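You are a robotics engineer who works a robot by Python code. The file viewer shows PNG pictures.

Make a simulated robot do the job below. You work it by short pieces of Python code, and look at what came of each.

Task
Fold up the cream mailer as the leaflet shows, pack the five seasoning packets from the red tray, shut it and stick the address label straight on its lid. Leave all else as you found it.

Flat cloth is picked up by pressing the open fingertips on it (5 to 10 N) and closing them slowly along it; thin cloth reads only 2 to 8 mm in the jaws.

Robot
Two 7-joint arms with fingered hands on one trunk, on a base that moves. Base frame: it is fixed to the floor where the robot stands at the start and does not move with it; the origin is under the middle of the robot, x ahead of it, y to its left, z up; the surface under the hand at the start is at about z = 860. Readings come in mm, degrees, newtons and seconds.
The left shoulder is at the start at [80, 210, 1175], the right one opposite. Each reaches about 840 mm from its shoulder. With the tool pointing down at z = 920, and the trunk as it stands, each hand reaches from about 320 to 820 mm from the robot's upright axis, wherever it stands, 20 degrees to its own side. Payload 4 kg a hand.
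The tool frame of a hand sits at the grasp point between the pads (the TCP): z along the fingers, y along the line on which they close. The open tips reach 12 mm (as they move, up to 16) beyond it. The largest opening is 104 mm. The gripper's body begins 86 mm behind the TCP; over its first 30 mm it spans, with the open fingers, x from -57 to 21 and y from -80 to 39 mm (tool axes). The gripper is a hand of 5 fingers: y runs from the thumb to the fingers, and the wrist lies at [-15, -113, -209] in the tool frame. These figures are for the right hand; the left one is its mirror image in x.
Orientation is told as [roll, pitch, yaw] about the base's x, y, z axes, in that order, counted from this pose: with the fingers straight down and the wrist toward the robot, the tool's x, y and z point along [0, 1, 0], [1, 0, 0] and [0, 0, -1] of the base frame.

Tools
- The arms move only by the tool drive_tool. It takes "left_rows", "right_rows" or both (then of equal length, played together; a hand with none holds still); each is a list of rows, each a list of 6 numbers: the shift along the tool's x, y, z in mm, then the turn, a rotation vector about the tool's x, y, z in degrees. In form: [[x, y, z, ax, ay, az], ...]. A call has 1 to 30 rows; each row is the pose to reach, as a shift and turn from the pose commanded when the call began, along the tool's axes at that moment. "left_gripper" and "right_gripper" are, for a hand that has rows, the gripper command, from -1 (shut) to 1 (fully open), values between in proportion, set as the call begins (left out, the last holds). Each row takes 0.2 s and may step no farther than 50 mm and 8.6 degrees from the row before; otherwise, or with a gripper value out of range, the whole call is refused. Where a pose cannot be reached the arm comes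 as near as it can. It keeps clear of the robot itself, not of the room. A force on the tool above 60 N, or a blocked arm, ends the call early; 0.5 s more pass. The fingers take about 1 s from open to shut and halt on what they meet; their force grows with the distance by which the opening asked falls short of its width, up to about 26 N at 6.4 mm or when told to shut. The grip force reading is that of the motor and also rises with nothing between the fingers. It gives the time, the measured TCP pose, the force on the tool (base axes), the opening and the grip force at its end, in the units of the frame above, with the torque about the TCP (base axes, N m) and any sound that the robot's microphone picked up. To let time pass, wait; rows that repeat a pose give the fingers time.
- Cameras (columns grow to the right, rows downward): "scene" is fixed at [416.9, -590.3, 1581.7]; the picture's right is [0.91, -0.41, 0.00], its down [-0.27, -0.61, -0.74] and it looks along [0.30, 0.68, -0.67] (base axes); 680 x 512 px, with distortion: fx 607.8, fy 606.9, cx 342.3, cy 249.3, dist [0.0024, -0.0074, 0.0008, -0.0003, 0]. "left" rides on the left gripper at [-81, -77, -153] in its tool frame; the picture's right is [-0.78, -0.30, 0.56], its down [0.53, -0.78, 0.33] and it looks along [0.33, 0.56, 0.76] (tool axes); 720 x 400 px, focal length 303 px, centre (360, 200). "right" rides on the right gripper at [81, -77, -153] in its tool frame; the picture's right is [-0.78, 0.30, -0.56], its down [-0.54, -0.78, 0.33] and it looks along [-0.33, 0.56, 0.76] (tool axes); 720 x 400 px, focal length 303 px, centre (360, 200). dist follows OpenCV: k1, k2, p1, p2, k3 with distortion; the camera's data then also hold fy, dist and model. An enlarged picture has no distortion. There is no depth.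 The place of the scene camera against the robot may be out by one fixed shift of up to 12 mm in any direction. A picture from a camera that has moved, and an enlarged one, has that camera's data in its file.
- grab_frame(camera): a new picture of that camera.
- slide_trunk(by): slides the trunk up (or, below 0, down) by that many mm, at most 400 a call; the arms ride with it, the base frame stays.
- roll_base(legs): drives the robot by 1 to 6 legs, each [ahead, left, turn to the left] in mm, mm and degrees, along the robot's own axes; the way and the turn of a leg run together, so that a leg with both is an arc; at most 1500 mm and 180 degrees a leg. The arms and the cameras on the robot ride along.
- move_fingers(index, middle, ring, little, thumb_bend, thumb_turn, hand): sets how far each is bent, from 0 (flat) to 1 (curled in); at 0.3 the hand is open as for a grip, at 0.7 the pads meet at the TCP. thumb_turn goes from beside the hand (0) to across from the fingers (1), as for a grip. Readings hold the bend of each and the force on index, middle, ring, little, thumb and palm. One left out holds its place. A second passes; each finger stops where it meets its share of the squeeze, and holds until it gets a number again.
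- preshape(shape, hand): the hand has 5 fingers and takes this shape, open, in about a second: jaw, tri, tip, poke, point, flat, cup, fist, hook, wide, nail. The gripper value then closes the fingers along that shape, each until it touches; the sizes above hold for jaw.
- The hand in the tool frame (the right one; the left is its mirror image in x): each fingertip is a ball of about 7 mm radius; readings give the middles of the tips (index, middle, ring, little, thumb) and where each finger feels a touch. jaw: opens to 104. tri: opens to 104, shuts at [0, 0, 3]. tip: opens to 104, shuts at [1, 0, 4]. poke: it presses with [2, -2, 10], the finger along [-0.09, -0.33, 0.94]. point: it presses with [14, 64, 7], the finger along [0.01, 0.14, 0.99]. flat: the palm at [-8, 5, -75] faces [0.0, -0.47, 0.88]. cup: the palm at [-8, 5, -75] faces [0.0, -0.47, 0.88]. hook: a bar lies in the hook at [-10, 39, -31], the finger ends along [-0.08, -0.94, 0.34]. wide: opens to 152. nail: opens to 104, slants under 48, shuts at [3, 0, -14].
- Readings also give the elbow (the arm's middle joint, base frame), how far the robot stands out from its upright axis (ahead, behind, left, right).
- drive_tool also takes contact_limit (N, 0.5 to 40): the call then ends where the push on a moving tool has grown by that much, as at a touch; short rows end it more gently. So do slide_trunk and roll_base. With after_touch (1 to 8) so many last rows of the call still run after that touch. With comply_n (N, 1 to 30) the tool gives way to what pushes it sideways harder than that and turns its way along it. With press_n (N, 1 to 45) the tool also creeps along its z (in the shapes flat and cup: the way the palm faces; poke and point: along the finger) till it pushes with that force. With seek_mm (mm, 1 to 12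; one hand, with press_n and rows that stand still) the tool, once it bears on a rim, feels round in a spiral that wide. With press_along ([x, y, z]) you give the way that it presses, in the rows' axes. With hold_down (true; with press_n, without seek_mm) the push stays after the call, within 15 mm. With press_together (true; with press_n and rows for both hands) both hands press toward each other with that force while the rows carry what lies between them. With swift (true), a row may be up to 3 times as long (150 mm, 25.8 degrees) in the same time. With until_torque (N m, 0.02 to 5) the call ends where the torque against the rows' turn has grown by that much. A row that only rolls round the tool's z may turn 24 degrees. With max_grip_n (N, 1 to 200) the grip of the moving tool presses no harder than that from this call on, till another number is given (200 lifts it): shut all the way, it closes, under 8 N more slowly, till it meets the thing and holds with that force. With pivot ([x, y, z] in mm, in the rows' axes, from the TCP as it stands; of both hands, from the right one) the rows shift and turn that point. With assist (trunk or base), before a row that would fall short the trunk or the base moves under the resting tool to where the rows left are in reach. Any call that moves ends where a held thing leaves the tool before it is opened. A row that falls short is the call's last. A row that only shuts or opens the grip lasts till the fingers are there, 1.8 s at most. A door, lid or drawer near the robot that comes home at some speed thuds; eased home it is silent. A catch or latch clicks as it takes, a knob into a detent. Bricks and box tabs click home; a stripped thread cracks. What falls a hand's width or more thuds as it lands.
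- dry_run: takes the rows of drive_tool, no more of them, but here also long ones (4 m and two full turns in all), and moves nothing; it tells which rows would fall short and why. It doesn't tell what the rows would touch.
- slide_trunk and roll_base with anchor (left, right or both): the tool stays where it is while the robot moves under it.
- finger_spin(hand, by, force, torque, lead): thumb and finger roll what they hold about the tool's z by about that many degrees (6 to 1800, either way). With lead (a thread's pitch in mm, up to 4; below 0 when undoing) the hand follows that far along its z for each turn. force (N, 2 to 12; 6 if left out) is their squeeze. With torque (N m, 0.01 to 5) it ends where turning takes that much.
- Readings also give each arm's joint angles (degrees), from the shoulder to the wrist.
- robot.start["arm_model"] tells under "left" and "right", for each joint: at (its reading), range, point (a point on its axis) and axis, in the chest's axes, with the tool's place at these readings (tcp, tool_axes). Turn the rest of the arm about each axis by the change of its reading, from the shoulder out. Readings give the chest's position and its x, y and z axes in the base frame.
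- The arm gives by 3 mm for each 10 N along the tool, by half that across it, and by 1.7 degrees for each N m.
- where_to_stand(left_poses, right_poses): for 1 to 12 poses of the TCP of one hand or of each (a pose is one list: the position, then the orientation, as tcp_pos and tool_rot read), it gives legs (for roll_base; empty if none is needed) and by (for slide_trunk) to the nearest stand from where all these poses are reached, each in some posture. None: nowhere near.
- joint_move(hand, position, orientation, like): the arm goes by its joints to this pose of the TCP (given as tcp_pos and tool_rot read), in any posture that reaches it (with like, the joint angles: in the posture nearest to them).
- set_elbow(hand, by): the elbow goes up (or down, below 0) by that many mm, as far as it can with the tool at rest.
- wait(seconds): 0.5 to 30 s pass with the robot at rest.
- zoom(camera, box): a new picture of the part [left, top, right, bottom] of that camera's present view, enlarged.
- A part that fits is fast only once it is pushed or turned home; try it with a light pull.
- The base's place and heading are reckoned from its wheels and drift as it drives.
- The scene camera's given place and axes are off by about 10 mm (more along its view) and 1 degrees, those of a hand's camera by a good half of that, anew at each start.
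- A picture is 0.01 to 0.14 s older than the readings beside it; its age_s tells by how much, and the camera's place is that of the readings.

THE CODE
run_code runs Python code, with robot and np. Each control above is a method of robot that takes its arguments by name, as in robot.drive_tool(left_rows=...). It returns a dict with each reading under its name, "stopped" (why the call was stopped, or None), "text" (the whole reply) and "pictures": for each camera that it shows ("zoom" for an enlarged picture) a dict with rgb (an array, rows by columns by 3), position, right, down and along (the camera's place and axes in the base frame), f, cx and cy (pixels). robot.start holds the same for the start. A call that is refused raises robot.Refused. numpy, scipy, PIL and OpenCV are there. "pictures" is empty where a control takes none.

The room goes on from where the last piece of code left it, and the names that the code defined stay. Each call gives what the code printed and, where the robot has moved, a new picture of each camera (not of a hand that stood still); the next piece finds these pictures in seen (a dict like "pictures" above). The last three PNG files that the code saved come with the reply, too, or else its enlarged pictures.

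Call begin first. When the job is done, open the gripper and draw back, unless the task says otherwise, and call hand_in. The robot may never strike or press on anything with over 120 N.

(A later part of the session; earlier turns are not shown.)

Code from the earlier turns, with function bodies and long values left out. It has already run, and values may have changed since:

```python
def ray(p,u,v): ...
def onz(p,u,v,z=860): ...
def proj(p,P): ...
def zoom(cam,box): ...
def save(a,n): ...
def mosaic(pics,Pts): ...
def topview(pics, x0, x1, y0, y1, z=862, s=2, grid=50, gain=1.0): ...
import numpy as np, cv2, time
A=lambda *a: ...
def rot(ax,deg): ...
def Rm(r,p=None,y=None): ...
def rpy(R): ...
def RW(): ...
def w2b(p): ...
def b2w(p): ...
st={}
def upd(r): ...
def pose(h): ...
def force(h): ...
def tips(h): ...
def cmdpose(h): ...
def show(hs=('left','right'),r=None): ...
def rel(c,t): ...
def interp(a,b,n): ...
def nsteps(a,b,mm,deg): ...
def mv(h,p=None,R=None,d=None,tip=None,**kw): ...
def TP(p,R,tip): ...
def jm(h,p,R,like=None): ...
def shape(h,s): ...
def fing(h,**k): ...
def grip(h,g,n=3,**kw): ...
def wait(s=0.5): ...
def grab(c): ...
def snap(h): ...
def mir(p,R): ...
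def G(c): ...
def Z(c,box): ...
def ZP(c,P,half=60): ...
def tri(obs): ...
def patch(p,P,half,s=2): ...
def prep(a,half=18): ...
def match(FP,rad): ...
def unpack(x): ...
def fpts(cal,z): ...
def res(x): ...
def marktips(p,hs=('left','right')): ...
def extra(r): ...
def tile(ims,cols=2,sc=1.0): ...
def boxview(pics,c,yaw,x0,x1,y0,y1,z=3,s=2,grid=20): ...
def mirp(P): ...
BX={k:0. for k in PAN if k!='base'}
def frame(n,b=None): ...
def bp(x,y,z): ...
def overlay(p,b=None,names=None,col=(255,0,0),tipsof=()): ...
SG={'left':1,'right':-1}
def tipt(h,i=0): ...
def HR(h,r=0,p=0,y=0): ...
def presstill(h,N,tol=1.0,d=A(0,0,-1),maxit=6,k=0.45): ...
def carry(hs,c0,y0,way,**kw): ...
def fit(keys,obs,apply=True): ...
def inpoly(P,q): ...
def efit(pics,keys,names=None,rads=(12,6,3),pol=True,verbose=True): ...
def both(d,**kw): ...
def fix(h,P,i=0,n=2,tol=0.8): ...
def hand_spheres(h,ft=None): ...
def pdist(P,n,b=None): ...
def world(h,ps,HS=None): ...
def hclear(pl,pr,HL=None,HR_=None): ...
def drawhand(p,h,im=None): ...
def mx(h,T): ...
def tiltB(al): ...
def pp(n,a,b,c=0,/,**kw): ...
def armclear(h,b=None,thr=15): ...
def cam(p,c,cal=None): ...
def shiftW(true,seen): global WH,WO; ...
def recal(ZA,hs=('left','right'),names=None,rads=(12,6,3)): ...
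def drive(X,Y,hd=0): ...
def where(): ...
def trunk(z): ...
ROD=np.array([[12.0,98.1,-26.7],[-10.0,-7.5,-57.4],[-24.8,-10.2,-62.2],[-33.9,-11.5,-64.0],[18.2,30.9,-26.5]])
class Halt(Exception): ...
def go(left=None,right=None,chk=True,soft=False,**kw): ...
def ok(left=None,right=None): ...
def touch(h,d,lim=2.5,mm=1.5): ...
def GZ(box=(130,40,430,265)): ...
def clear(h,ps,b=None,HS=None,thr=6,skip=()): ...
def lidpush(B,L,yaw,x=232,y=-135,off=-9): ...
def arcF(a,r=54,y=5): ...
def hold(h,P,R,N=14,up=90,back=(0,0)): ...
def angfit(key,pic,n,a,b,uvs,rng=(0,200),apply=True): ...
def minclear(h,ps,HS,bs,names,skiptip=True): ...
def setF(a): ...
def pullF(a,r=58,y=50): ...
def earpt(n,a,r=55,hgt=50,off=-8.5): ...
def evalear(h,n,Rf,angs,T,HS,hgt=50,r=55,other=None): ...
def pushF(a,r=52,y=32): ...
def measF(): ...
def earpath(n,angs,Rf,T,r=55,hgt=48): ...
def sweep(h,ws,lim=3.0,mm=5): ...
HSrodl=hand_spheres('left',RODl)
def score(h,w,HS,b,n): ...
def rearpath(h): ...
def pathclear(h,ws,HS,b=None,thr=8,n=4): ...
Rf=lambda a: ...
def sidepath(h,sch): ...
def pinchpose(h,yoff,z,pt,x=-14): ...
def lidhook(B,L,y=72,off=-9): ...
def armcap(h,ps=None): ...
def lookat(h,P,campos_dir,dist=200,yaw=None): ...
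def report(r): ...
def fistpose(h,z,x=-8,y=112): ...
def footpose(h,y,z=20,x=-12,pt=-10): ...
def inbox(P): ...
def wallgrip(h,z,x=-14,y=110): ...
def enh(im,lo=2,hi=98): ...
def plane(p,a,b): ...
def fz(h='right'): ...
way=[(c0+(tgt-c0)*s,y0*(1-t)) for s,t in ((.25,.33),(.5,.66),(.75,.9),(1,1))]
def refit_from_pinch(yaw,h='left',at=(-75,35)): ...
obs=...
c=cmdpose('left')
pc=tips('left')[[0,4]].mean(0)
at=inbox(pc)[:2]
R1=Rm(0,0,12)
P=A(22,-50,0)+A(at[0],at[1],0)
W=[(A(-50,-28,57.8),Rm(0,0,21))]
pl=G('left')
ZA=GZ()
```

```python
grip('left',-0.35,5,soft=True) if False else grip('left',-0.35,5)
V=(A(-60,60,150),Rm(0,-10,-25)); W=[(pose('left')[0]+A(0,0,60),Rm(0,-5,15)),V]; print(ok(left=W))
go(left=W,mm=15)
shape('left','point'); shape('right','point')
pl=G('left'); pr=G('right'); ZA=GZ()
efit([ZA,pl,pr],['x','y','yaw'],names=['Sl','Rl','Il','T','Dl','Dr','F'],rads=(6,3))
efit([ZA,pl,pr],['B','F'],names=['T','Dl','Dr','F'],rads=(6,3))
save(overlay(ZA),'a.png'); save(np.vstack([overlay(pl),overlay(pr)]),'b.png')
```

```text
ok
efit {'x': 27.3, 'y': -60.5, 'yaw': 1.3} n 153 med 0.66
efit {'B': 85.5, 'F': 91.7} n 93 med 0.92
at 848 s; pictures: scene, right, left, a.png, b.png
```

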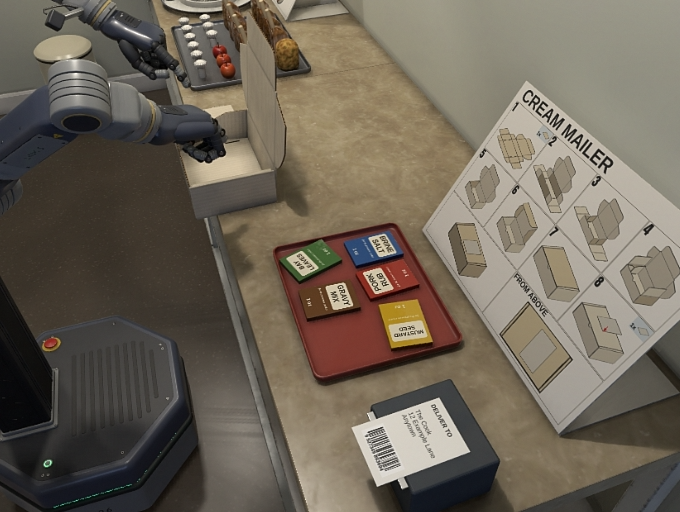

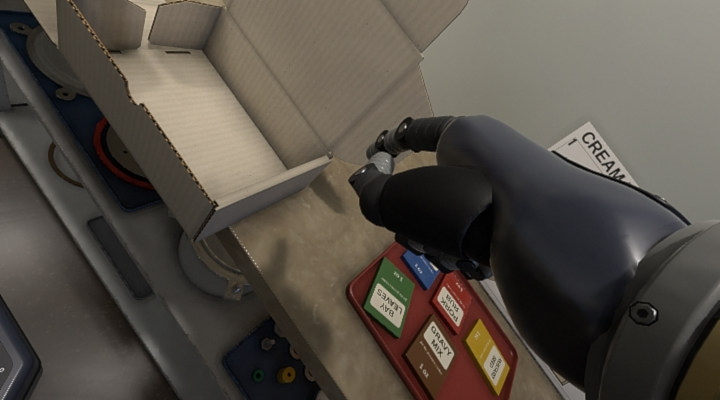

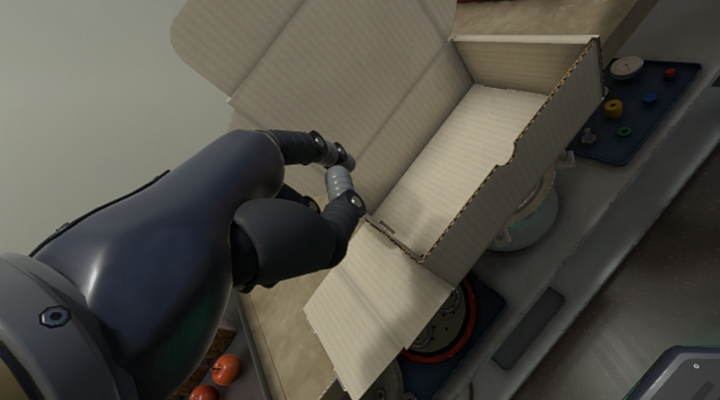

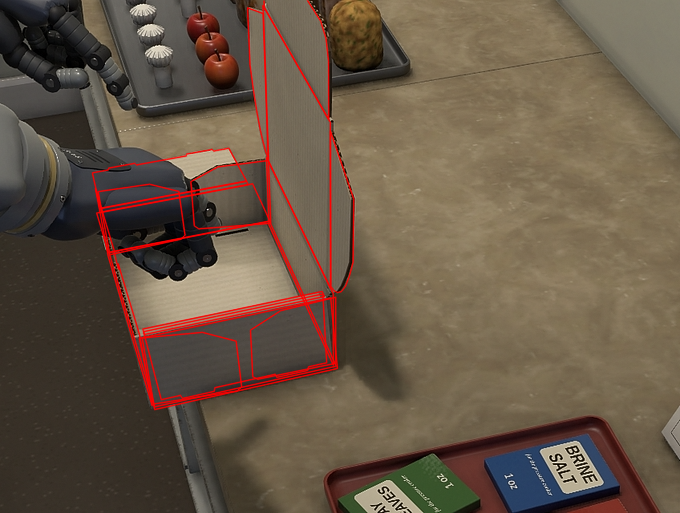

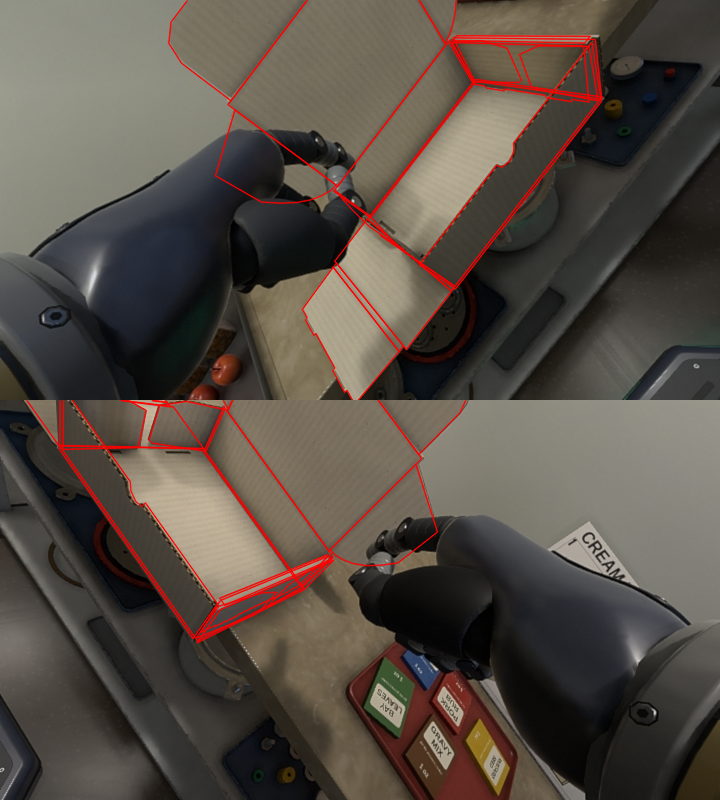

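```python
BX['F']=90
HSp=hand_spheres('right')
for (x,y,pt,yw) in [(15,-15,25,50),(15,-15,25,35),(15,0,25,50),(10,-25,25,45),(15,-15,15,50)]:
    R=Rm(0,pt,yw+BX['yaw']); H=TP(bp(x,y,10),R,tipt('right'))
    print(x,y,pt,yw,clear('right',H,None,HSp,thr=25),ok(right=[(H[0]+A(0,0,130),R),H]))
sch=[(0,0,-53,243,-27,38),(6,8,-53,243,-27,40),(18,12,-52,243,-25,45),(32,12,-48,243,-22,52),(46,12,-42,243,-18,60),(60,12,-35,243,-14,68),(75,12,-28,243,-10,74),(88,13,-22,243,-5,78),(90,24,-20,243,0,80)]
print(globals().get('sch2'),globals().get('sch3'))
W,Bs=sidepath('left',sch)
pre=[(W[0][0]+A(*d),W[0][1]) for d in ((-55,30,110),(-50,30,-10),(0,0,-10))]
print(ok(left=pre+W))
for w,b in zip(W,Bs): print(b,clear('left',w,b,HSrodl,thr=8))
print(pathclear('left',pre,HSrodl,thr=10))
```

```text
15 -15 25 50 {'base': ('tip0', 0), 'B': ('f3p', 23), 'L': ('palm', 14), 'BEr': ('f3m', 15), 'Sr': ('f3m', 13), 'Rr': ('f3m', 8), 'Ir': ('f3m', 7), 'table': ('tip0', 3)} ok
15 -15 25 35 {'base': ('tip0', 0), 'FEr': ('f3p', 22), 'BEr': ('f3p', 15), 'Sr': ('f3m', 14), 'Rr': ('f3m', 9), 'Ir': ('f3m', 7), 'table': ('tip0', 3)} ok
15 0 25 50 {'base': ('tip0', 0), 'B': ('f3p', 23), 'L': ('palm', 14), 'Rr': ('f3m', 22), 'Ir': ('f3m', 21), 'table': ('tip0', 3)} ok
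10 -25 25 45 {'base': ('tip0', 0), 'L': ('palm', 25), 'FEr': ('f3m', 21), 'BEr': ('f3p', 5), 'Sr': ('f3m', 4), 'Rr': ('f3m', -2), 'Ir': ('f3m', -3), 'table': ('tip0', 3)} ok
15 -15 15 50 {'base': ('tip0', 0), 'L': ('palm', 24), 'FEr': ('f3m', 18), 'BEr': ('f3m', 7), 'Sr': ('f3m', 2), 'Rr': ('f3m', -4), 'Ir': ('f3m', -5), 'table': ('tip0', 3)} ok
None None
left hand would fall short: row 3, 4, 5, 6, 7, 8, 9, 10, 11 (row 3: joint 1, 3 at its end (1 is at the shoulder); short by 34.0 mm and 3.0 degrees; another posture of the arm reaches the last pose; with assist the robot looks for 
{'Sl': 0, 'Rl': 0, 'Il': 0} {'Il': ('f0m', -4)}
{'Sl': 6, 'Rl': 8, 'Il': 8} {'Il': ('tip0', 0)}
{'Sl': 18, 'Rl': 12, 'Il': 12} {'Il': ('tip0', 1)}
{'Sl': 32, 'Rl': 12, 'Il': 12} {'Il': ('tip0', 0)}
{'Sl': 46, 'Rl': 12, 'Il': 12} {'Il': ('tip0', 0)}
{'Sl': 60, 'Rl': 12, 'Il': 12} {'Il': ('tip0', 1)}
{'Sl': 75, 'Rl': 12, 'Il': 12} {'Il': ('tip0', 0)}
{'Sl': 88, 'Rl': 13, 'Il': 13} {'Il': ('tip0', 1)}
{'Sl': 90, 'Rl': 24, 'Il': 24} {'Il': ('tip0', 1)}
{'Il': ('f0m', 6)}
at 848 s; pictures: scene
```

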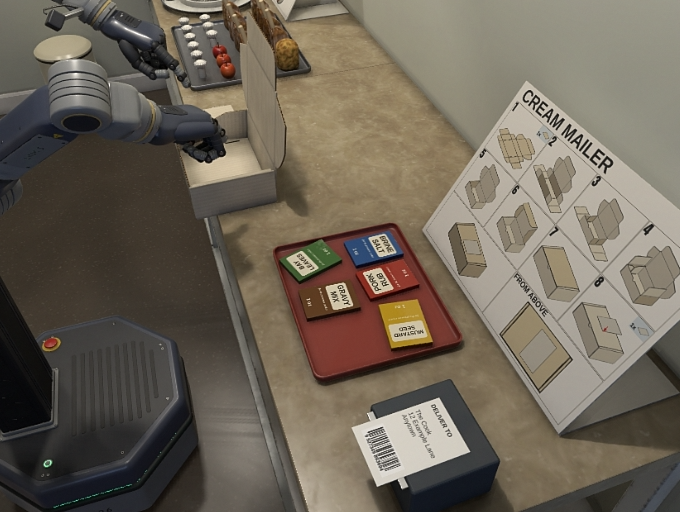

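```python
show(); print(pre[0][0],rpy(pre[0][1]))
Pl=(pre[0][0]+A(20,-10,40),pre[0][1])
jm('left',*Pl,like=[45,10,-20,115,10,-60,0]); show('left'); print(b2w(st['left_elbow']))
print(ok(left=pre+W))
```

```text
left p [-60.4  62.7 149.2] rpy [  0.   -9.5 -25.1] F [-0.4 -0.2 -0.5] w 95.9 ff [0.0, 0.0, 0.1, 0.0, 0.0, 0.0] q [63, 54, -122, 132, 4, -68, 60]
right p [ -31.9 -262.7  169.3] rpy [ -0.2 -10.1  29.9] F [0.5 0.3 0.2] w 96.0 ff [0.0, 0.1, 0.0, 0.0, 0.0, 0.0] q [55, 3, -21, 122, 43, -97, -48]
[-139.2  265.9   34.2] [  0.  -27.  -36.7]
left p [-118.9  255.6   74.6] rpy [  0.1 -27.1 -36.7] F [-0.2 -0.5  0. ] w 95.9 ff [0.0, 0.0, 0.1, 0.0, 0.0, 0.1] q [-4, -32, 46, 107, 87, -75, -89]
[-509.1  201.1  219.5]
ok
at 853 s; pictures: scene, right, left
```

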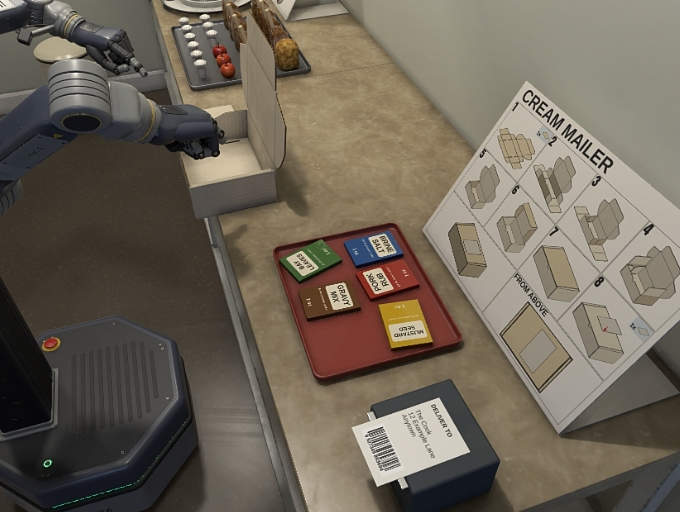

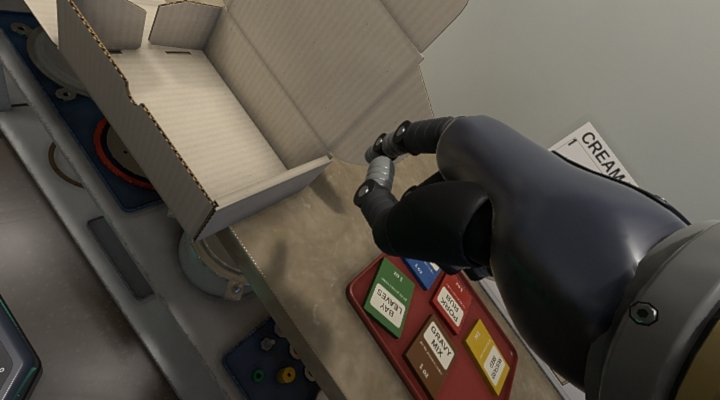

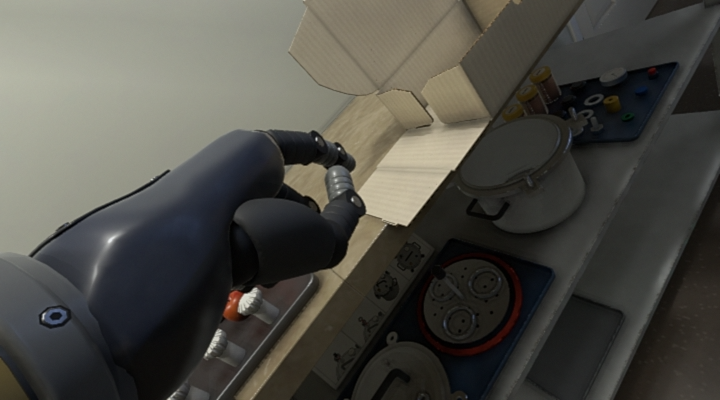

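```python
fing('left',index=0.0)
R=Rm(0,25,42+BX['yaw']); H=TP(bp(12,-6,10),R,tipt('right'))
print(clear('right',H,None,HSp,thr=25),pathclear('right',[(H[0]+A(-15,-10,120),R),H],HSp,thr=15))
hold('right',bp(12,-6,10),R,N=15,up=120,back=(-15,-10))
print(np.array(st['left_fingertips']))
pl=G('left'); pr=G('right'); ZA=GZ()
efit([ZA,pl,pr],['x','y','yaw'],names=['Sl','Rl','Il','T','Dl','Dr'],rads=(6,3))
save(tile([overlay(ZA),overlay(pl)],2),'a.png')
```

```text
{'base': ('tip0', 1), 'L': ('palm', 25), 'BEr': ('f3p', 25), 'Sr': ('f3m', 23), 'Rr': ('f3m', 18), 'Ir': ('f3m', 17), 'table': ('tip0', 4)} {'base': ('tip0', 1), 'table': ('tip0', 4)}
hold [-2.7 -1.1 15.7] [ 38.  -67.2  10.8]
[[-11.6  96.8 -25. ]
 [  9.9  -6.5 -56.7]
 [ 24.6  -9.6 -63.1]
 [ 36.8  -9.7 -67.2]
 [-16.5  31.3 -27.9]]
efit {'x': 26.6, 'y': -62.2, 'yaw': 1.3} n 139 med 0.91
at 863 s; pictures: scene, right, left, a.png
```

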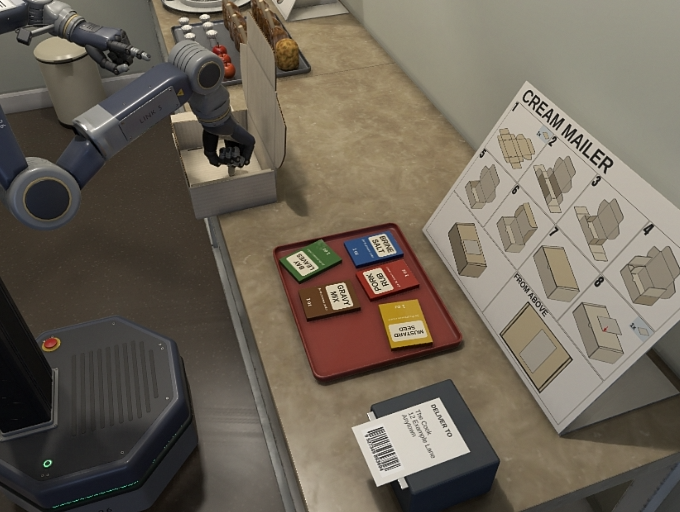

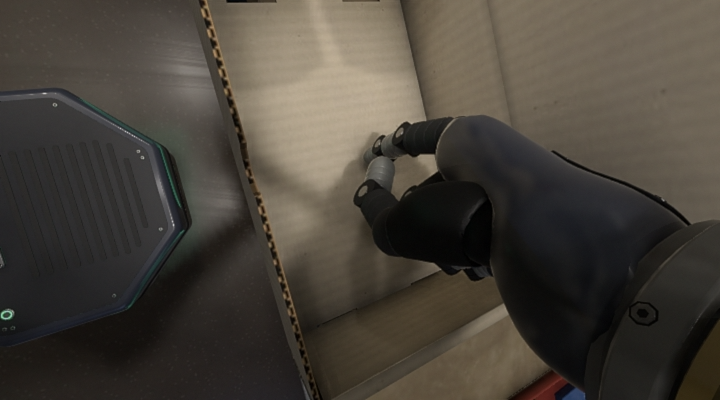

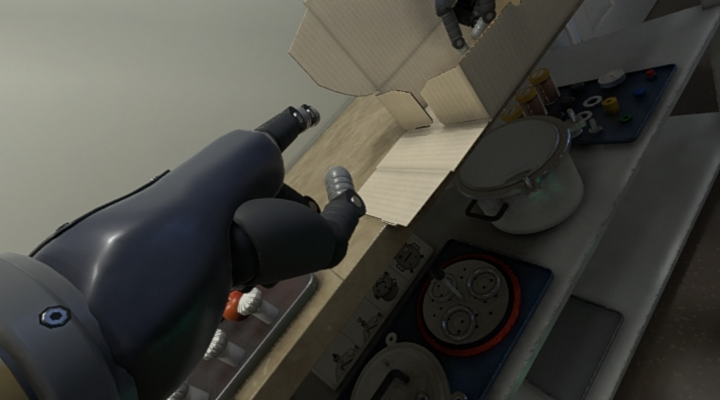

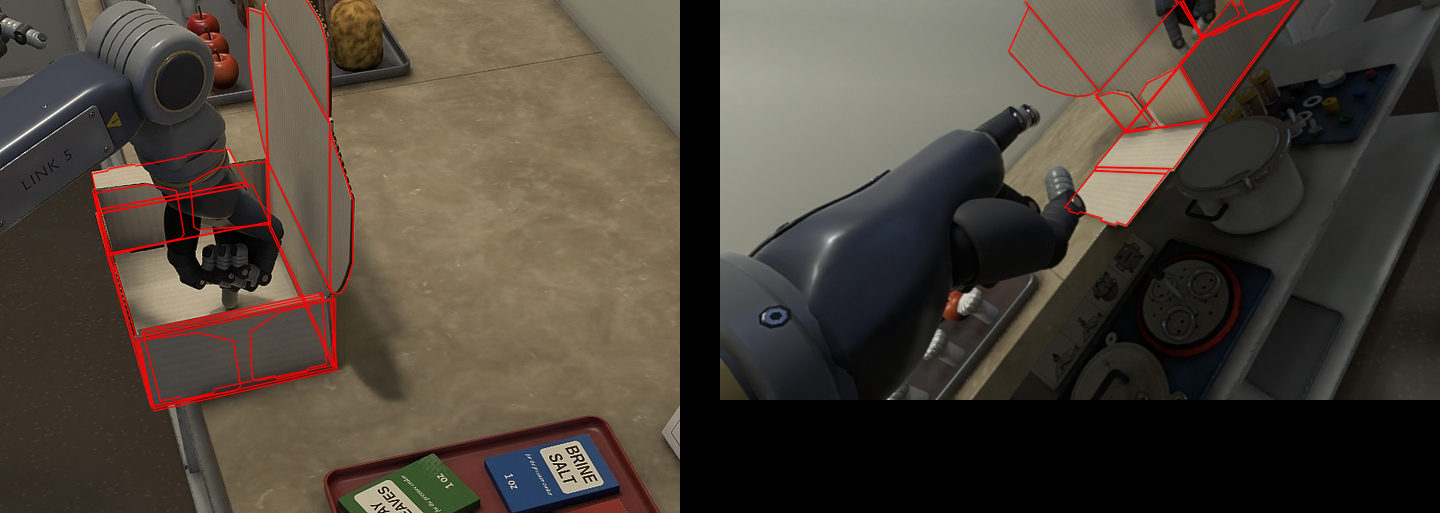

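```python
W,Bs=sidepath('left',sch)
pre=[(W[0][0]+A(*d),W[0][1]) for d in ((-50,30,60),(-50,30,-12),(0,0,-12))]
go(left=pre[:2]); go(left=pre[2],mm=5,contact_limit=2.5); print(tips('left')[0],force('left'),force('right'))
sweep('left',W[:4],lim=4,mm=5); BX.update(Bs[3])
pl=G('left'); ZA=GZ(); show()
save(tile([overlay(ZA),overlay(pl)],2),'a.png')
```

```text
[-30.6 179.7 -21.6] [ 0.2 -0.6  0.1] [-4.3 -2.5 16.6]
forces [0.2, 0.6, 1.1, 1.1]
left p [-69.9 222.8  17.4] rpy [ -0.2 -22.  -50.7] F [-0.2  1.1  0.6] w 45.3 ff [0.8, 0.1, 0.0, 0.0, 0.1, 0.1] q [-16, -16, 49, 94, 71, -81, -92]
right p [   9.9 -114.3   33. ] rpy [ 0.2 22.8 43.2] F [ 2.3  1.5 11.8] w 96.1 ff [12.0, 0.1, 0.1, 0.0, 0.1, 0.0] q [26, 23, -51, 89, 22, -89, -16]
at 877 s; pictures: scene, left, a.png
```

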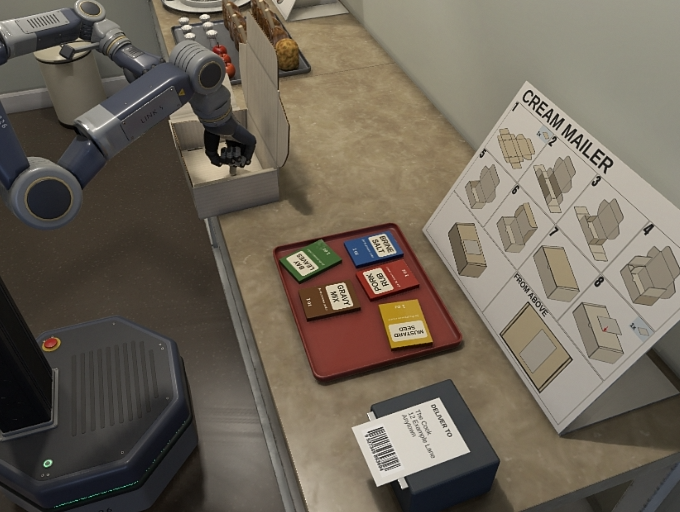

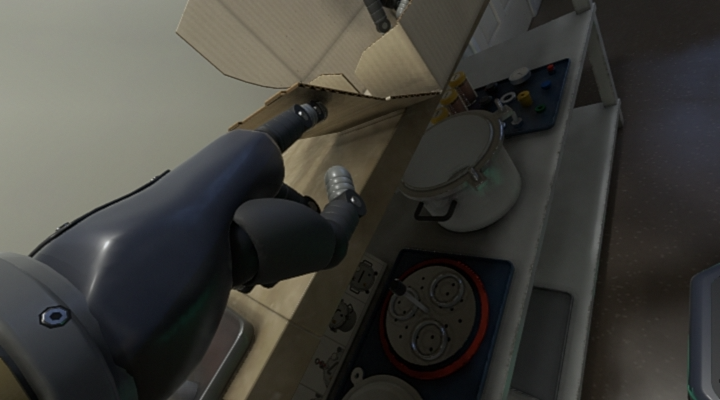

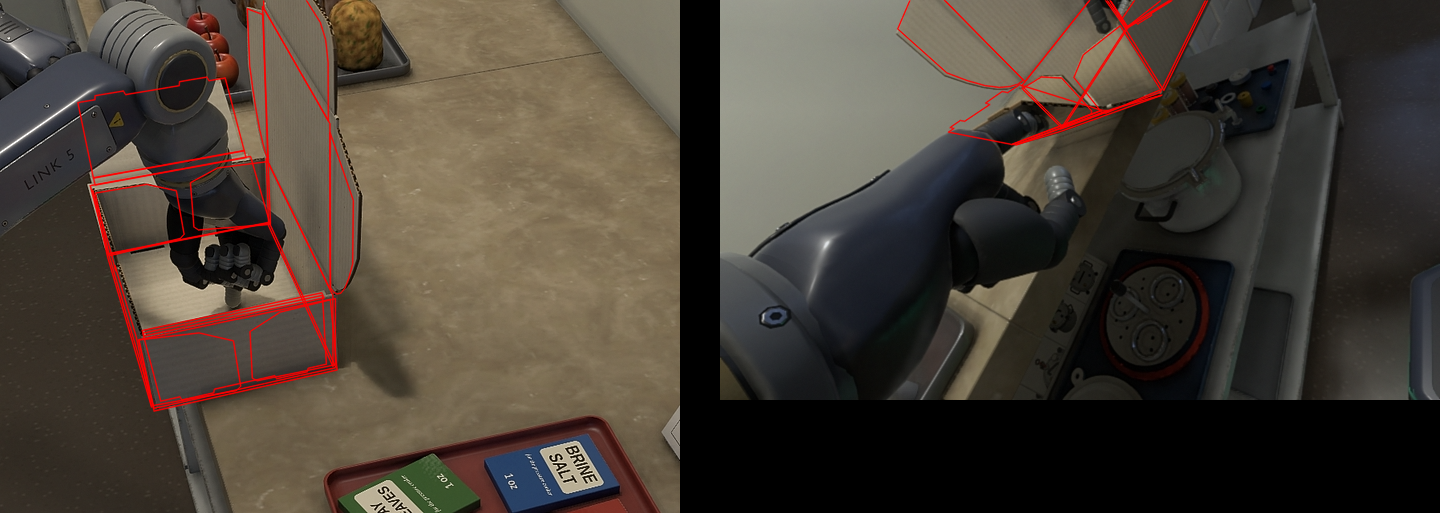

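```python
presstill('right',16,tol=1.5)
ZA=GZ(); efit([ZA],['x','y','yaw'],names=['T','Dl','Dr','Sr'],rads=(6,3))
W,Bs=sidepath('left',sch)
sweep('left',W[4:6],lim=4,mm=5); print(force('right')); presstill('right',16,tol=2)
sweep('left',W[6:8],lim=4,mm=5); BX.update(Bs[7])
pl=G('left'); ZA=GZ(); show()
save(tile([overlay(ZA),overlay(pl)],2),'a.png')
```

```text
efit {'x': 29.9, 'y': -55.3, 'yaw': 2.3} n 73 med 0.55
forces [1.0, 0.9]
[-0.7 -2.1 17.1]
forces [1.3, 1.1]
left p [ -9.5 145.4  93.4] rpy [ -0.1  -5.3 -75.2] F [-0.   1.3  0.6] w 54.6 ff [1.0, 0.0, 0.0, 0.1, 0.0, 0.0] q [-24, 16, 46, 99, 33, -110, -83]
right p [   7.6 -116.1   32.9] rpy [ 0.2 22.5 43.1] F [-1.2 -3.2 16.4] w 96.1 ff [16.5, 0.0, 0.1, 0.1, 0.0, 0.0] q [26, 22, -51, 89, 22, -89, -16]
at 887 s; pictures: scene, left, a.png
```

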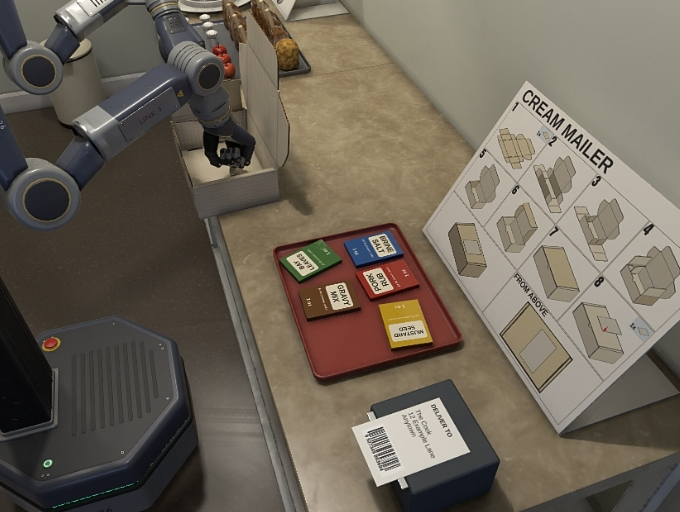

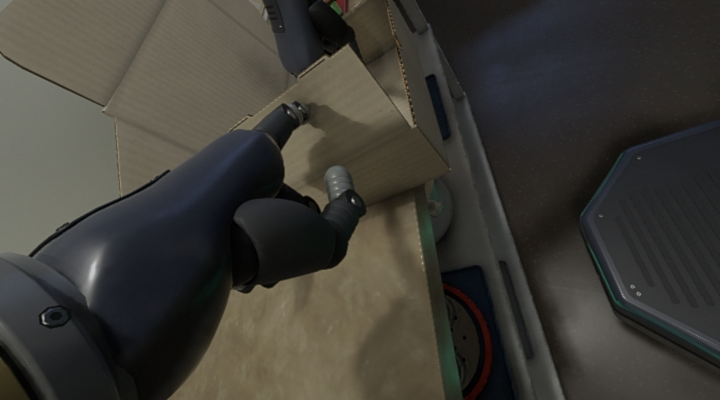

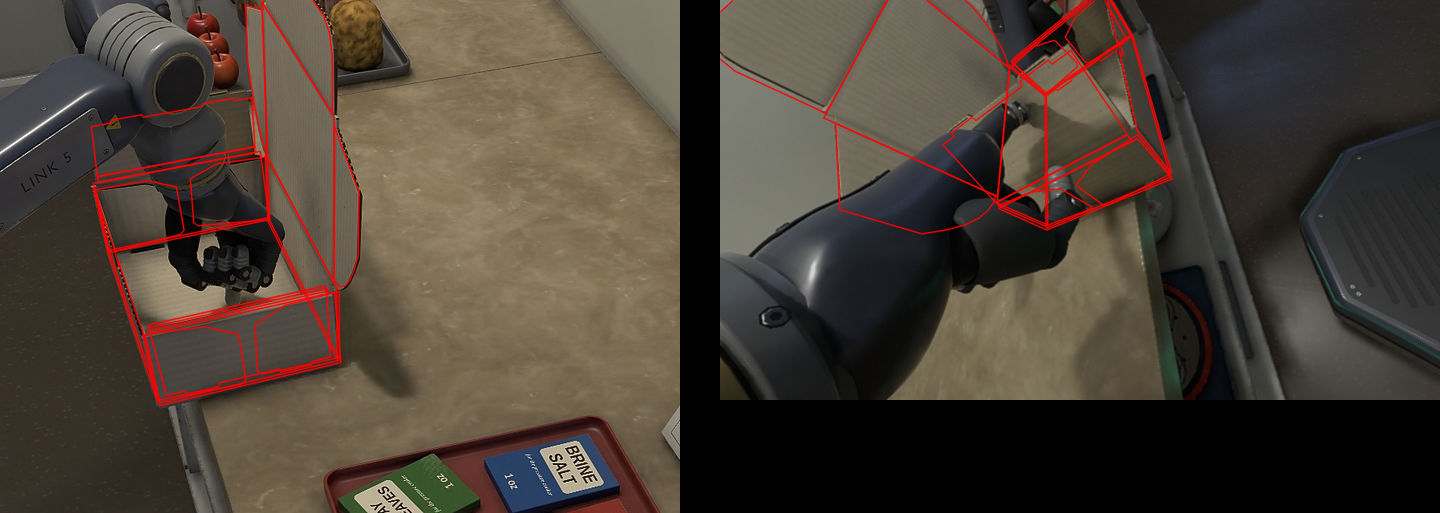

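```python
obs=[(ZA,'Sr',-75.5,-116.5,158,408),(ZA,'Sr',75.5,-116.5,341,368),(pl,'Sl',-75.5,116.5,449,174),(pl,'Sl',-75.5,187.5,416,126),(pl,'Il',-68.5,263,348,44)]
BX['Il']=BX['Rl']
fit(['x','y','yaw','Sl','Rl'],obs)
def sidepath2(h,sch):
    s=SG[h]; k=h[0]; W=[];Bs=[]
    for S,Rr,I,x,rr,pt,yw in sch:
        b={'S'+k:S,'R'+k:Rr,'I'+k:I}; Bs.append(b)
        W.append(TP(pp('I'+k,x,s*rr,-9,**b),HR(h,0,pt,yw-s*BX['yaw']),mx(h,ROD)[0]))
    return W,Bs
sch2=[(90,24,24,-20,243,0,80),(90,38,30,-20,243,8,80),(90,55,33,-20,243,16,80),(90,72,35,-20,243,24,80),(89,88,36,-20,243,32,80),(87,90,45,-20,243,36,80)]
W,Bs=sidepath2('left',sch2)
for w,b in zip(W,Bs): print(b,clear('left',w,b,HSrodl,thr=8),{k:v for k,v in clear('right',pose('right'),b,HSp,thr=20).items() if k[-1]=='l'},hclear(w,pose('right'),HSrodl,HSp))
print(ok(left=W))
```

```text
{'x': 29.2, 'y': -61.1, 'yaw': 1.8, 'Sl': 93.9, 'Rl': -0.7} res mm [0.2, 1.0, -0.5, -0.6, 1.1, -0.1, -1.3, 0.3, -0.3, -0.1]
{'Sl': 90, 'Rl': 24, 'Il': 24} {'Il': ('tip0', 1)} {} ('tip0', 'palm', 86)
{'Sl': 90, 'Rl': 38, 'Il': 30} {'Il': ('tip0', 1)} {} ('tip0', 'palm', 72)
{'Sl': 90, 'Rl': 55, 'Il': 33} {'Il': ('tip0', 1)} {} ('tip0', 'f0p', 62)
{'Sl': 90, 'Rl': 72, 'Il': 35} {'Il': ('tip0', 1)} {} ('tip0', 'f0p', 58)
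{'Sl': 89, 'Rl': 88, 'Il': 36} {'Il': ('tip0', 0)} {} ('tip0', 'f0p', 60)
{'Sl': 87, 'Rl': 90, 'Il': 45} {'Sl': ('tip4', 7), 'Rl': ('tip4', 5), 'Il': ('tip0', 1)} {} ('tip0', 'f0p', 65)
ok
at 887 s; pictures: scene
```

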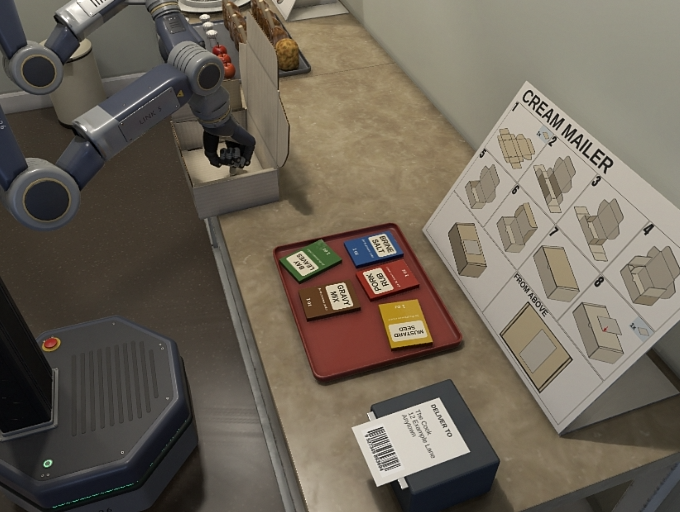

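```python
sweep('left',W[:3],lim=5,mm=5); BX.update(Bs[2])
pl=G('left'); z1=ZP('left',bp(-72,113,70),45); show()
save(tile([overlay(pl),enh(z1['rgb'])],2),'a.png')
```

```text
forces [2.6, 2.7, 2.5]
left p [ -2.7 102.6  89.9] rpy [  0.   15.6 -78.6] F [-0.5 -2.3  3.3] w 49.1 ff [2.3, 0.1, 0.0, 0.0, 0.0, 0.1] q [-34, 21, 34, 96, 10, -109, -73]
right p [   7.6 -116.4   33.2] rpy [ 0.2 22.6 43.1] F [-0.8 -1.1 18.2] w 0.0 ff [17.6, 0.0, 0.0, 0.0, 0.0, 0.0] q [26, 22, -51, 89, 22, -89, -16]
at 891 s; pictures: scene, left, a.png
```

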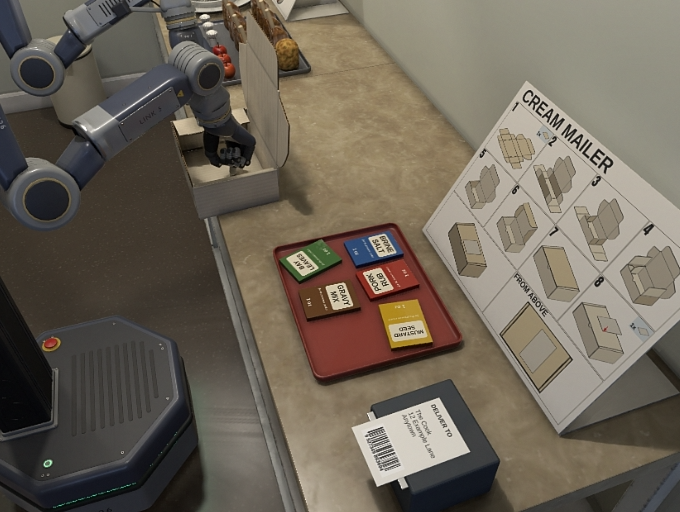

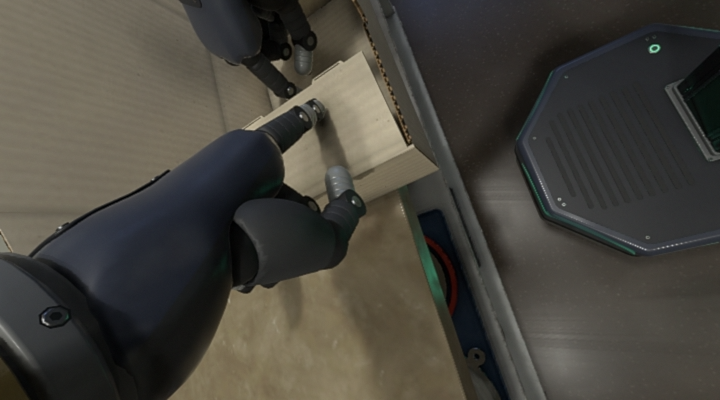

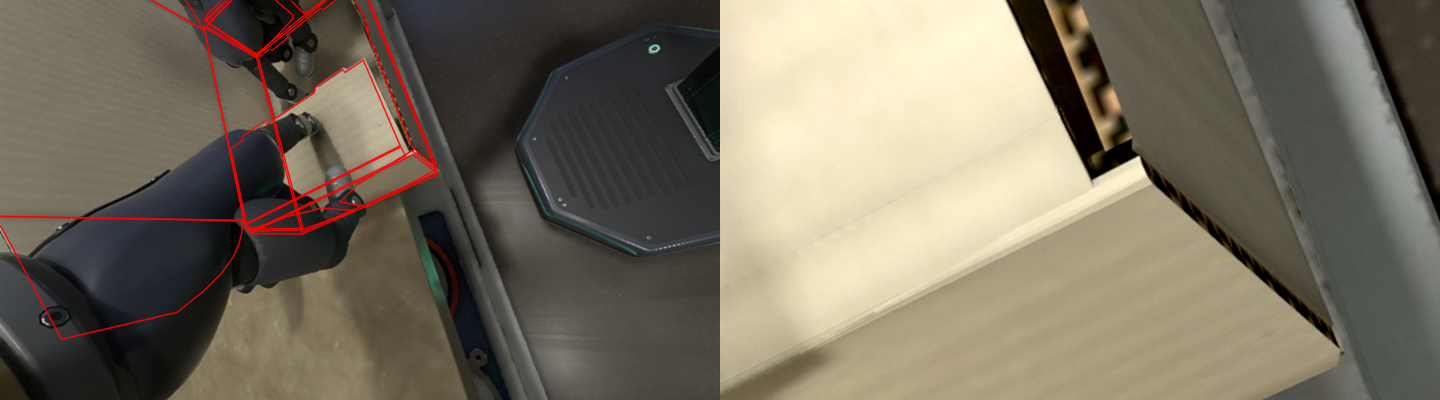

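```python
sch3=[(92,88,14,-20,243,24,80),(91,90,30,-20,243,32,80),(88,90,45,-20,243,36,80)]
W,Bs=sidepath2('left',sch3)
for w,b in zip(W,Bs): print(b,clear('left',w,b,HSrodl,thr=8))
sweep('left',W,lim=5,mm=5); BX.update(Bs[-1])
pl=G('left'); z1=ZP('left',bp(-72,113,70),45); show(); ZA=GZ()
save(tile([overlay(pl),enh(z1['rgb']),overlay(ZA)],2),'a.png')
```

```text
{'Sl': 92, 'Rl': 88, 'Il': 14} {'Il': ('tip0', 0)}
{'Sl': 91, 'Rl': 90, 'Il': 30} {'Il': ('tip0', 0)}
{'Sl': 88, 'Rl': 90, 'Il': 45} {'Sl': ('tip4', 6), 'Rl': ('tip4', 5), 'Il': ('tip0', 1)}
forces [2.0, 1.4, 3.2]
left p [ -1.  103.6  82.4] rpy [  0.   35.8 -78.6] F [ 0.1 -3.3  1.6] w 52.4 ff [3.0, 0.0, 0.1, 0.0, 0.1, 0.0] q [-36, 26, 24, 88, -10, -111, -67]
right p [   7.5 -115.8   32.2] rpy [ 0.3 22.5 43.3] F [-1.1 -0.4 15.8] w 95.7 ff [16.5, 0.1, 0.0, 0.0, 0.0, 0.1] q [26, 22, -51, 89, 22, -89, -16]
at 895 s; pictures: scene, right, left, a.png
```

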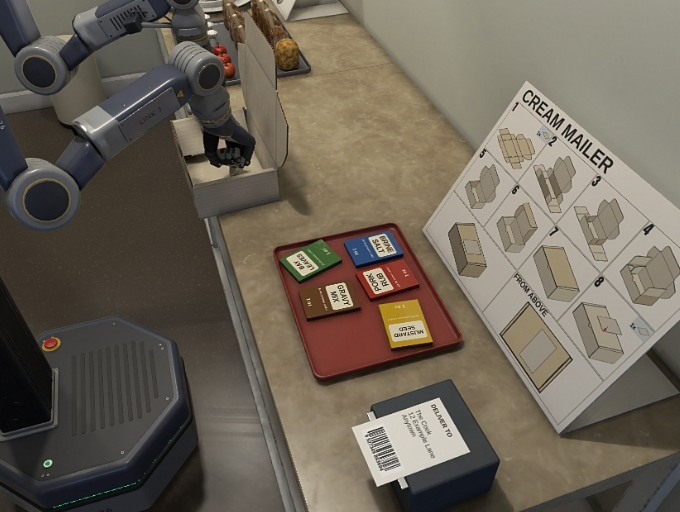

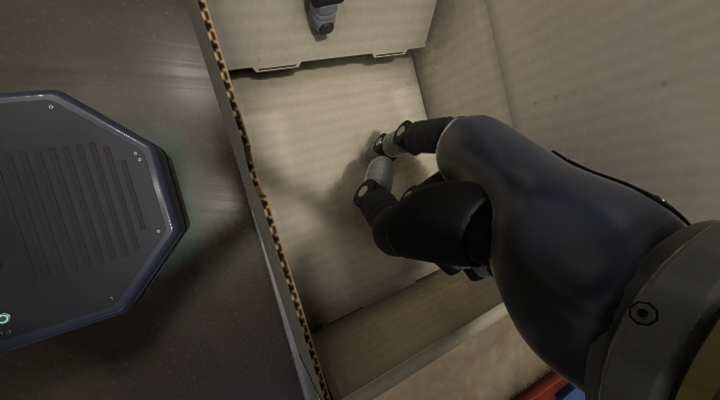

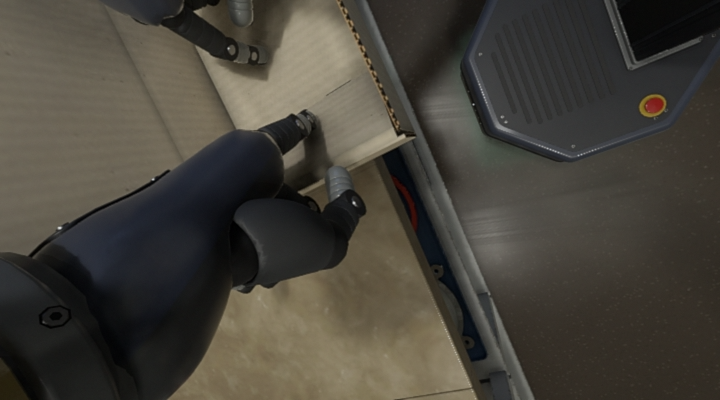

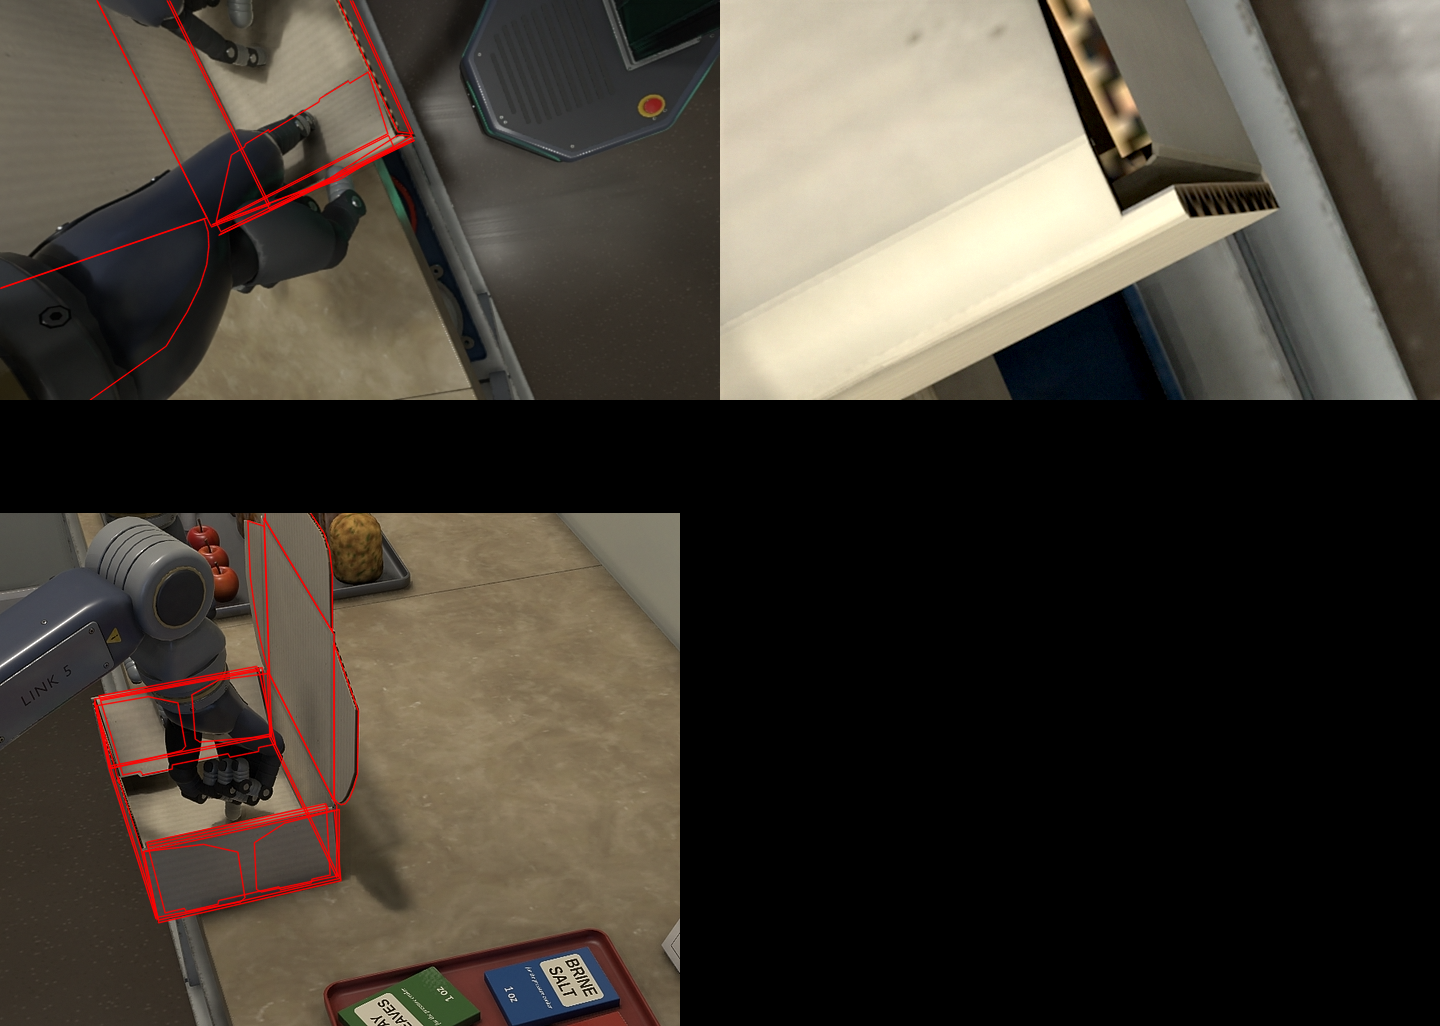

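```python
schb=[(88,85,30,-20,243,30,80),(84,75,15,-20,243,22,80),(76,65,10,-20,243,14,80),(66,55,5,-20,243,8,80)]
W,Bs=sidepath2('left',schb)
sweep('left',W,lim=5,mm=6)
mv('left',d=[0,25,35],mm=10)
pl=G('left'); ZA=GZ(); BX.update(Sl=72,Rl=70,Il=25)
save(tile([overlay(pl),pl['rgb'],overlay(ZA),ZA['rgb']],2),'a.png'); show()
```

```text
forces [0.9, 0.7, 0.1, 0.1]
left p [ -0.4 184.7 138. ] rpy [  0.3   7.8 -77.9] F [0.5 0.  0.9] w 50.8 ff [0.1, 0.0, 0.1, 0.1, 0.0, 0.1] q [24, 23, -14, 101, 39, -115, -68]
right p [   7.7 -115.3   32.9] rpy [ 0.3 22.5 43.2] F [-0.5 -1.4 17. ] w 96.0 ff [17.1, 0.0, 0.0, 0.0, 0.0, 0.0] q [26, 22, -51, 89, 22, -89, -16]
at 901 s; pictures: scene, right, left, a.png
```

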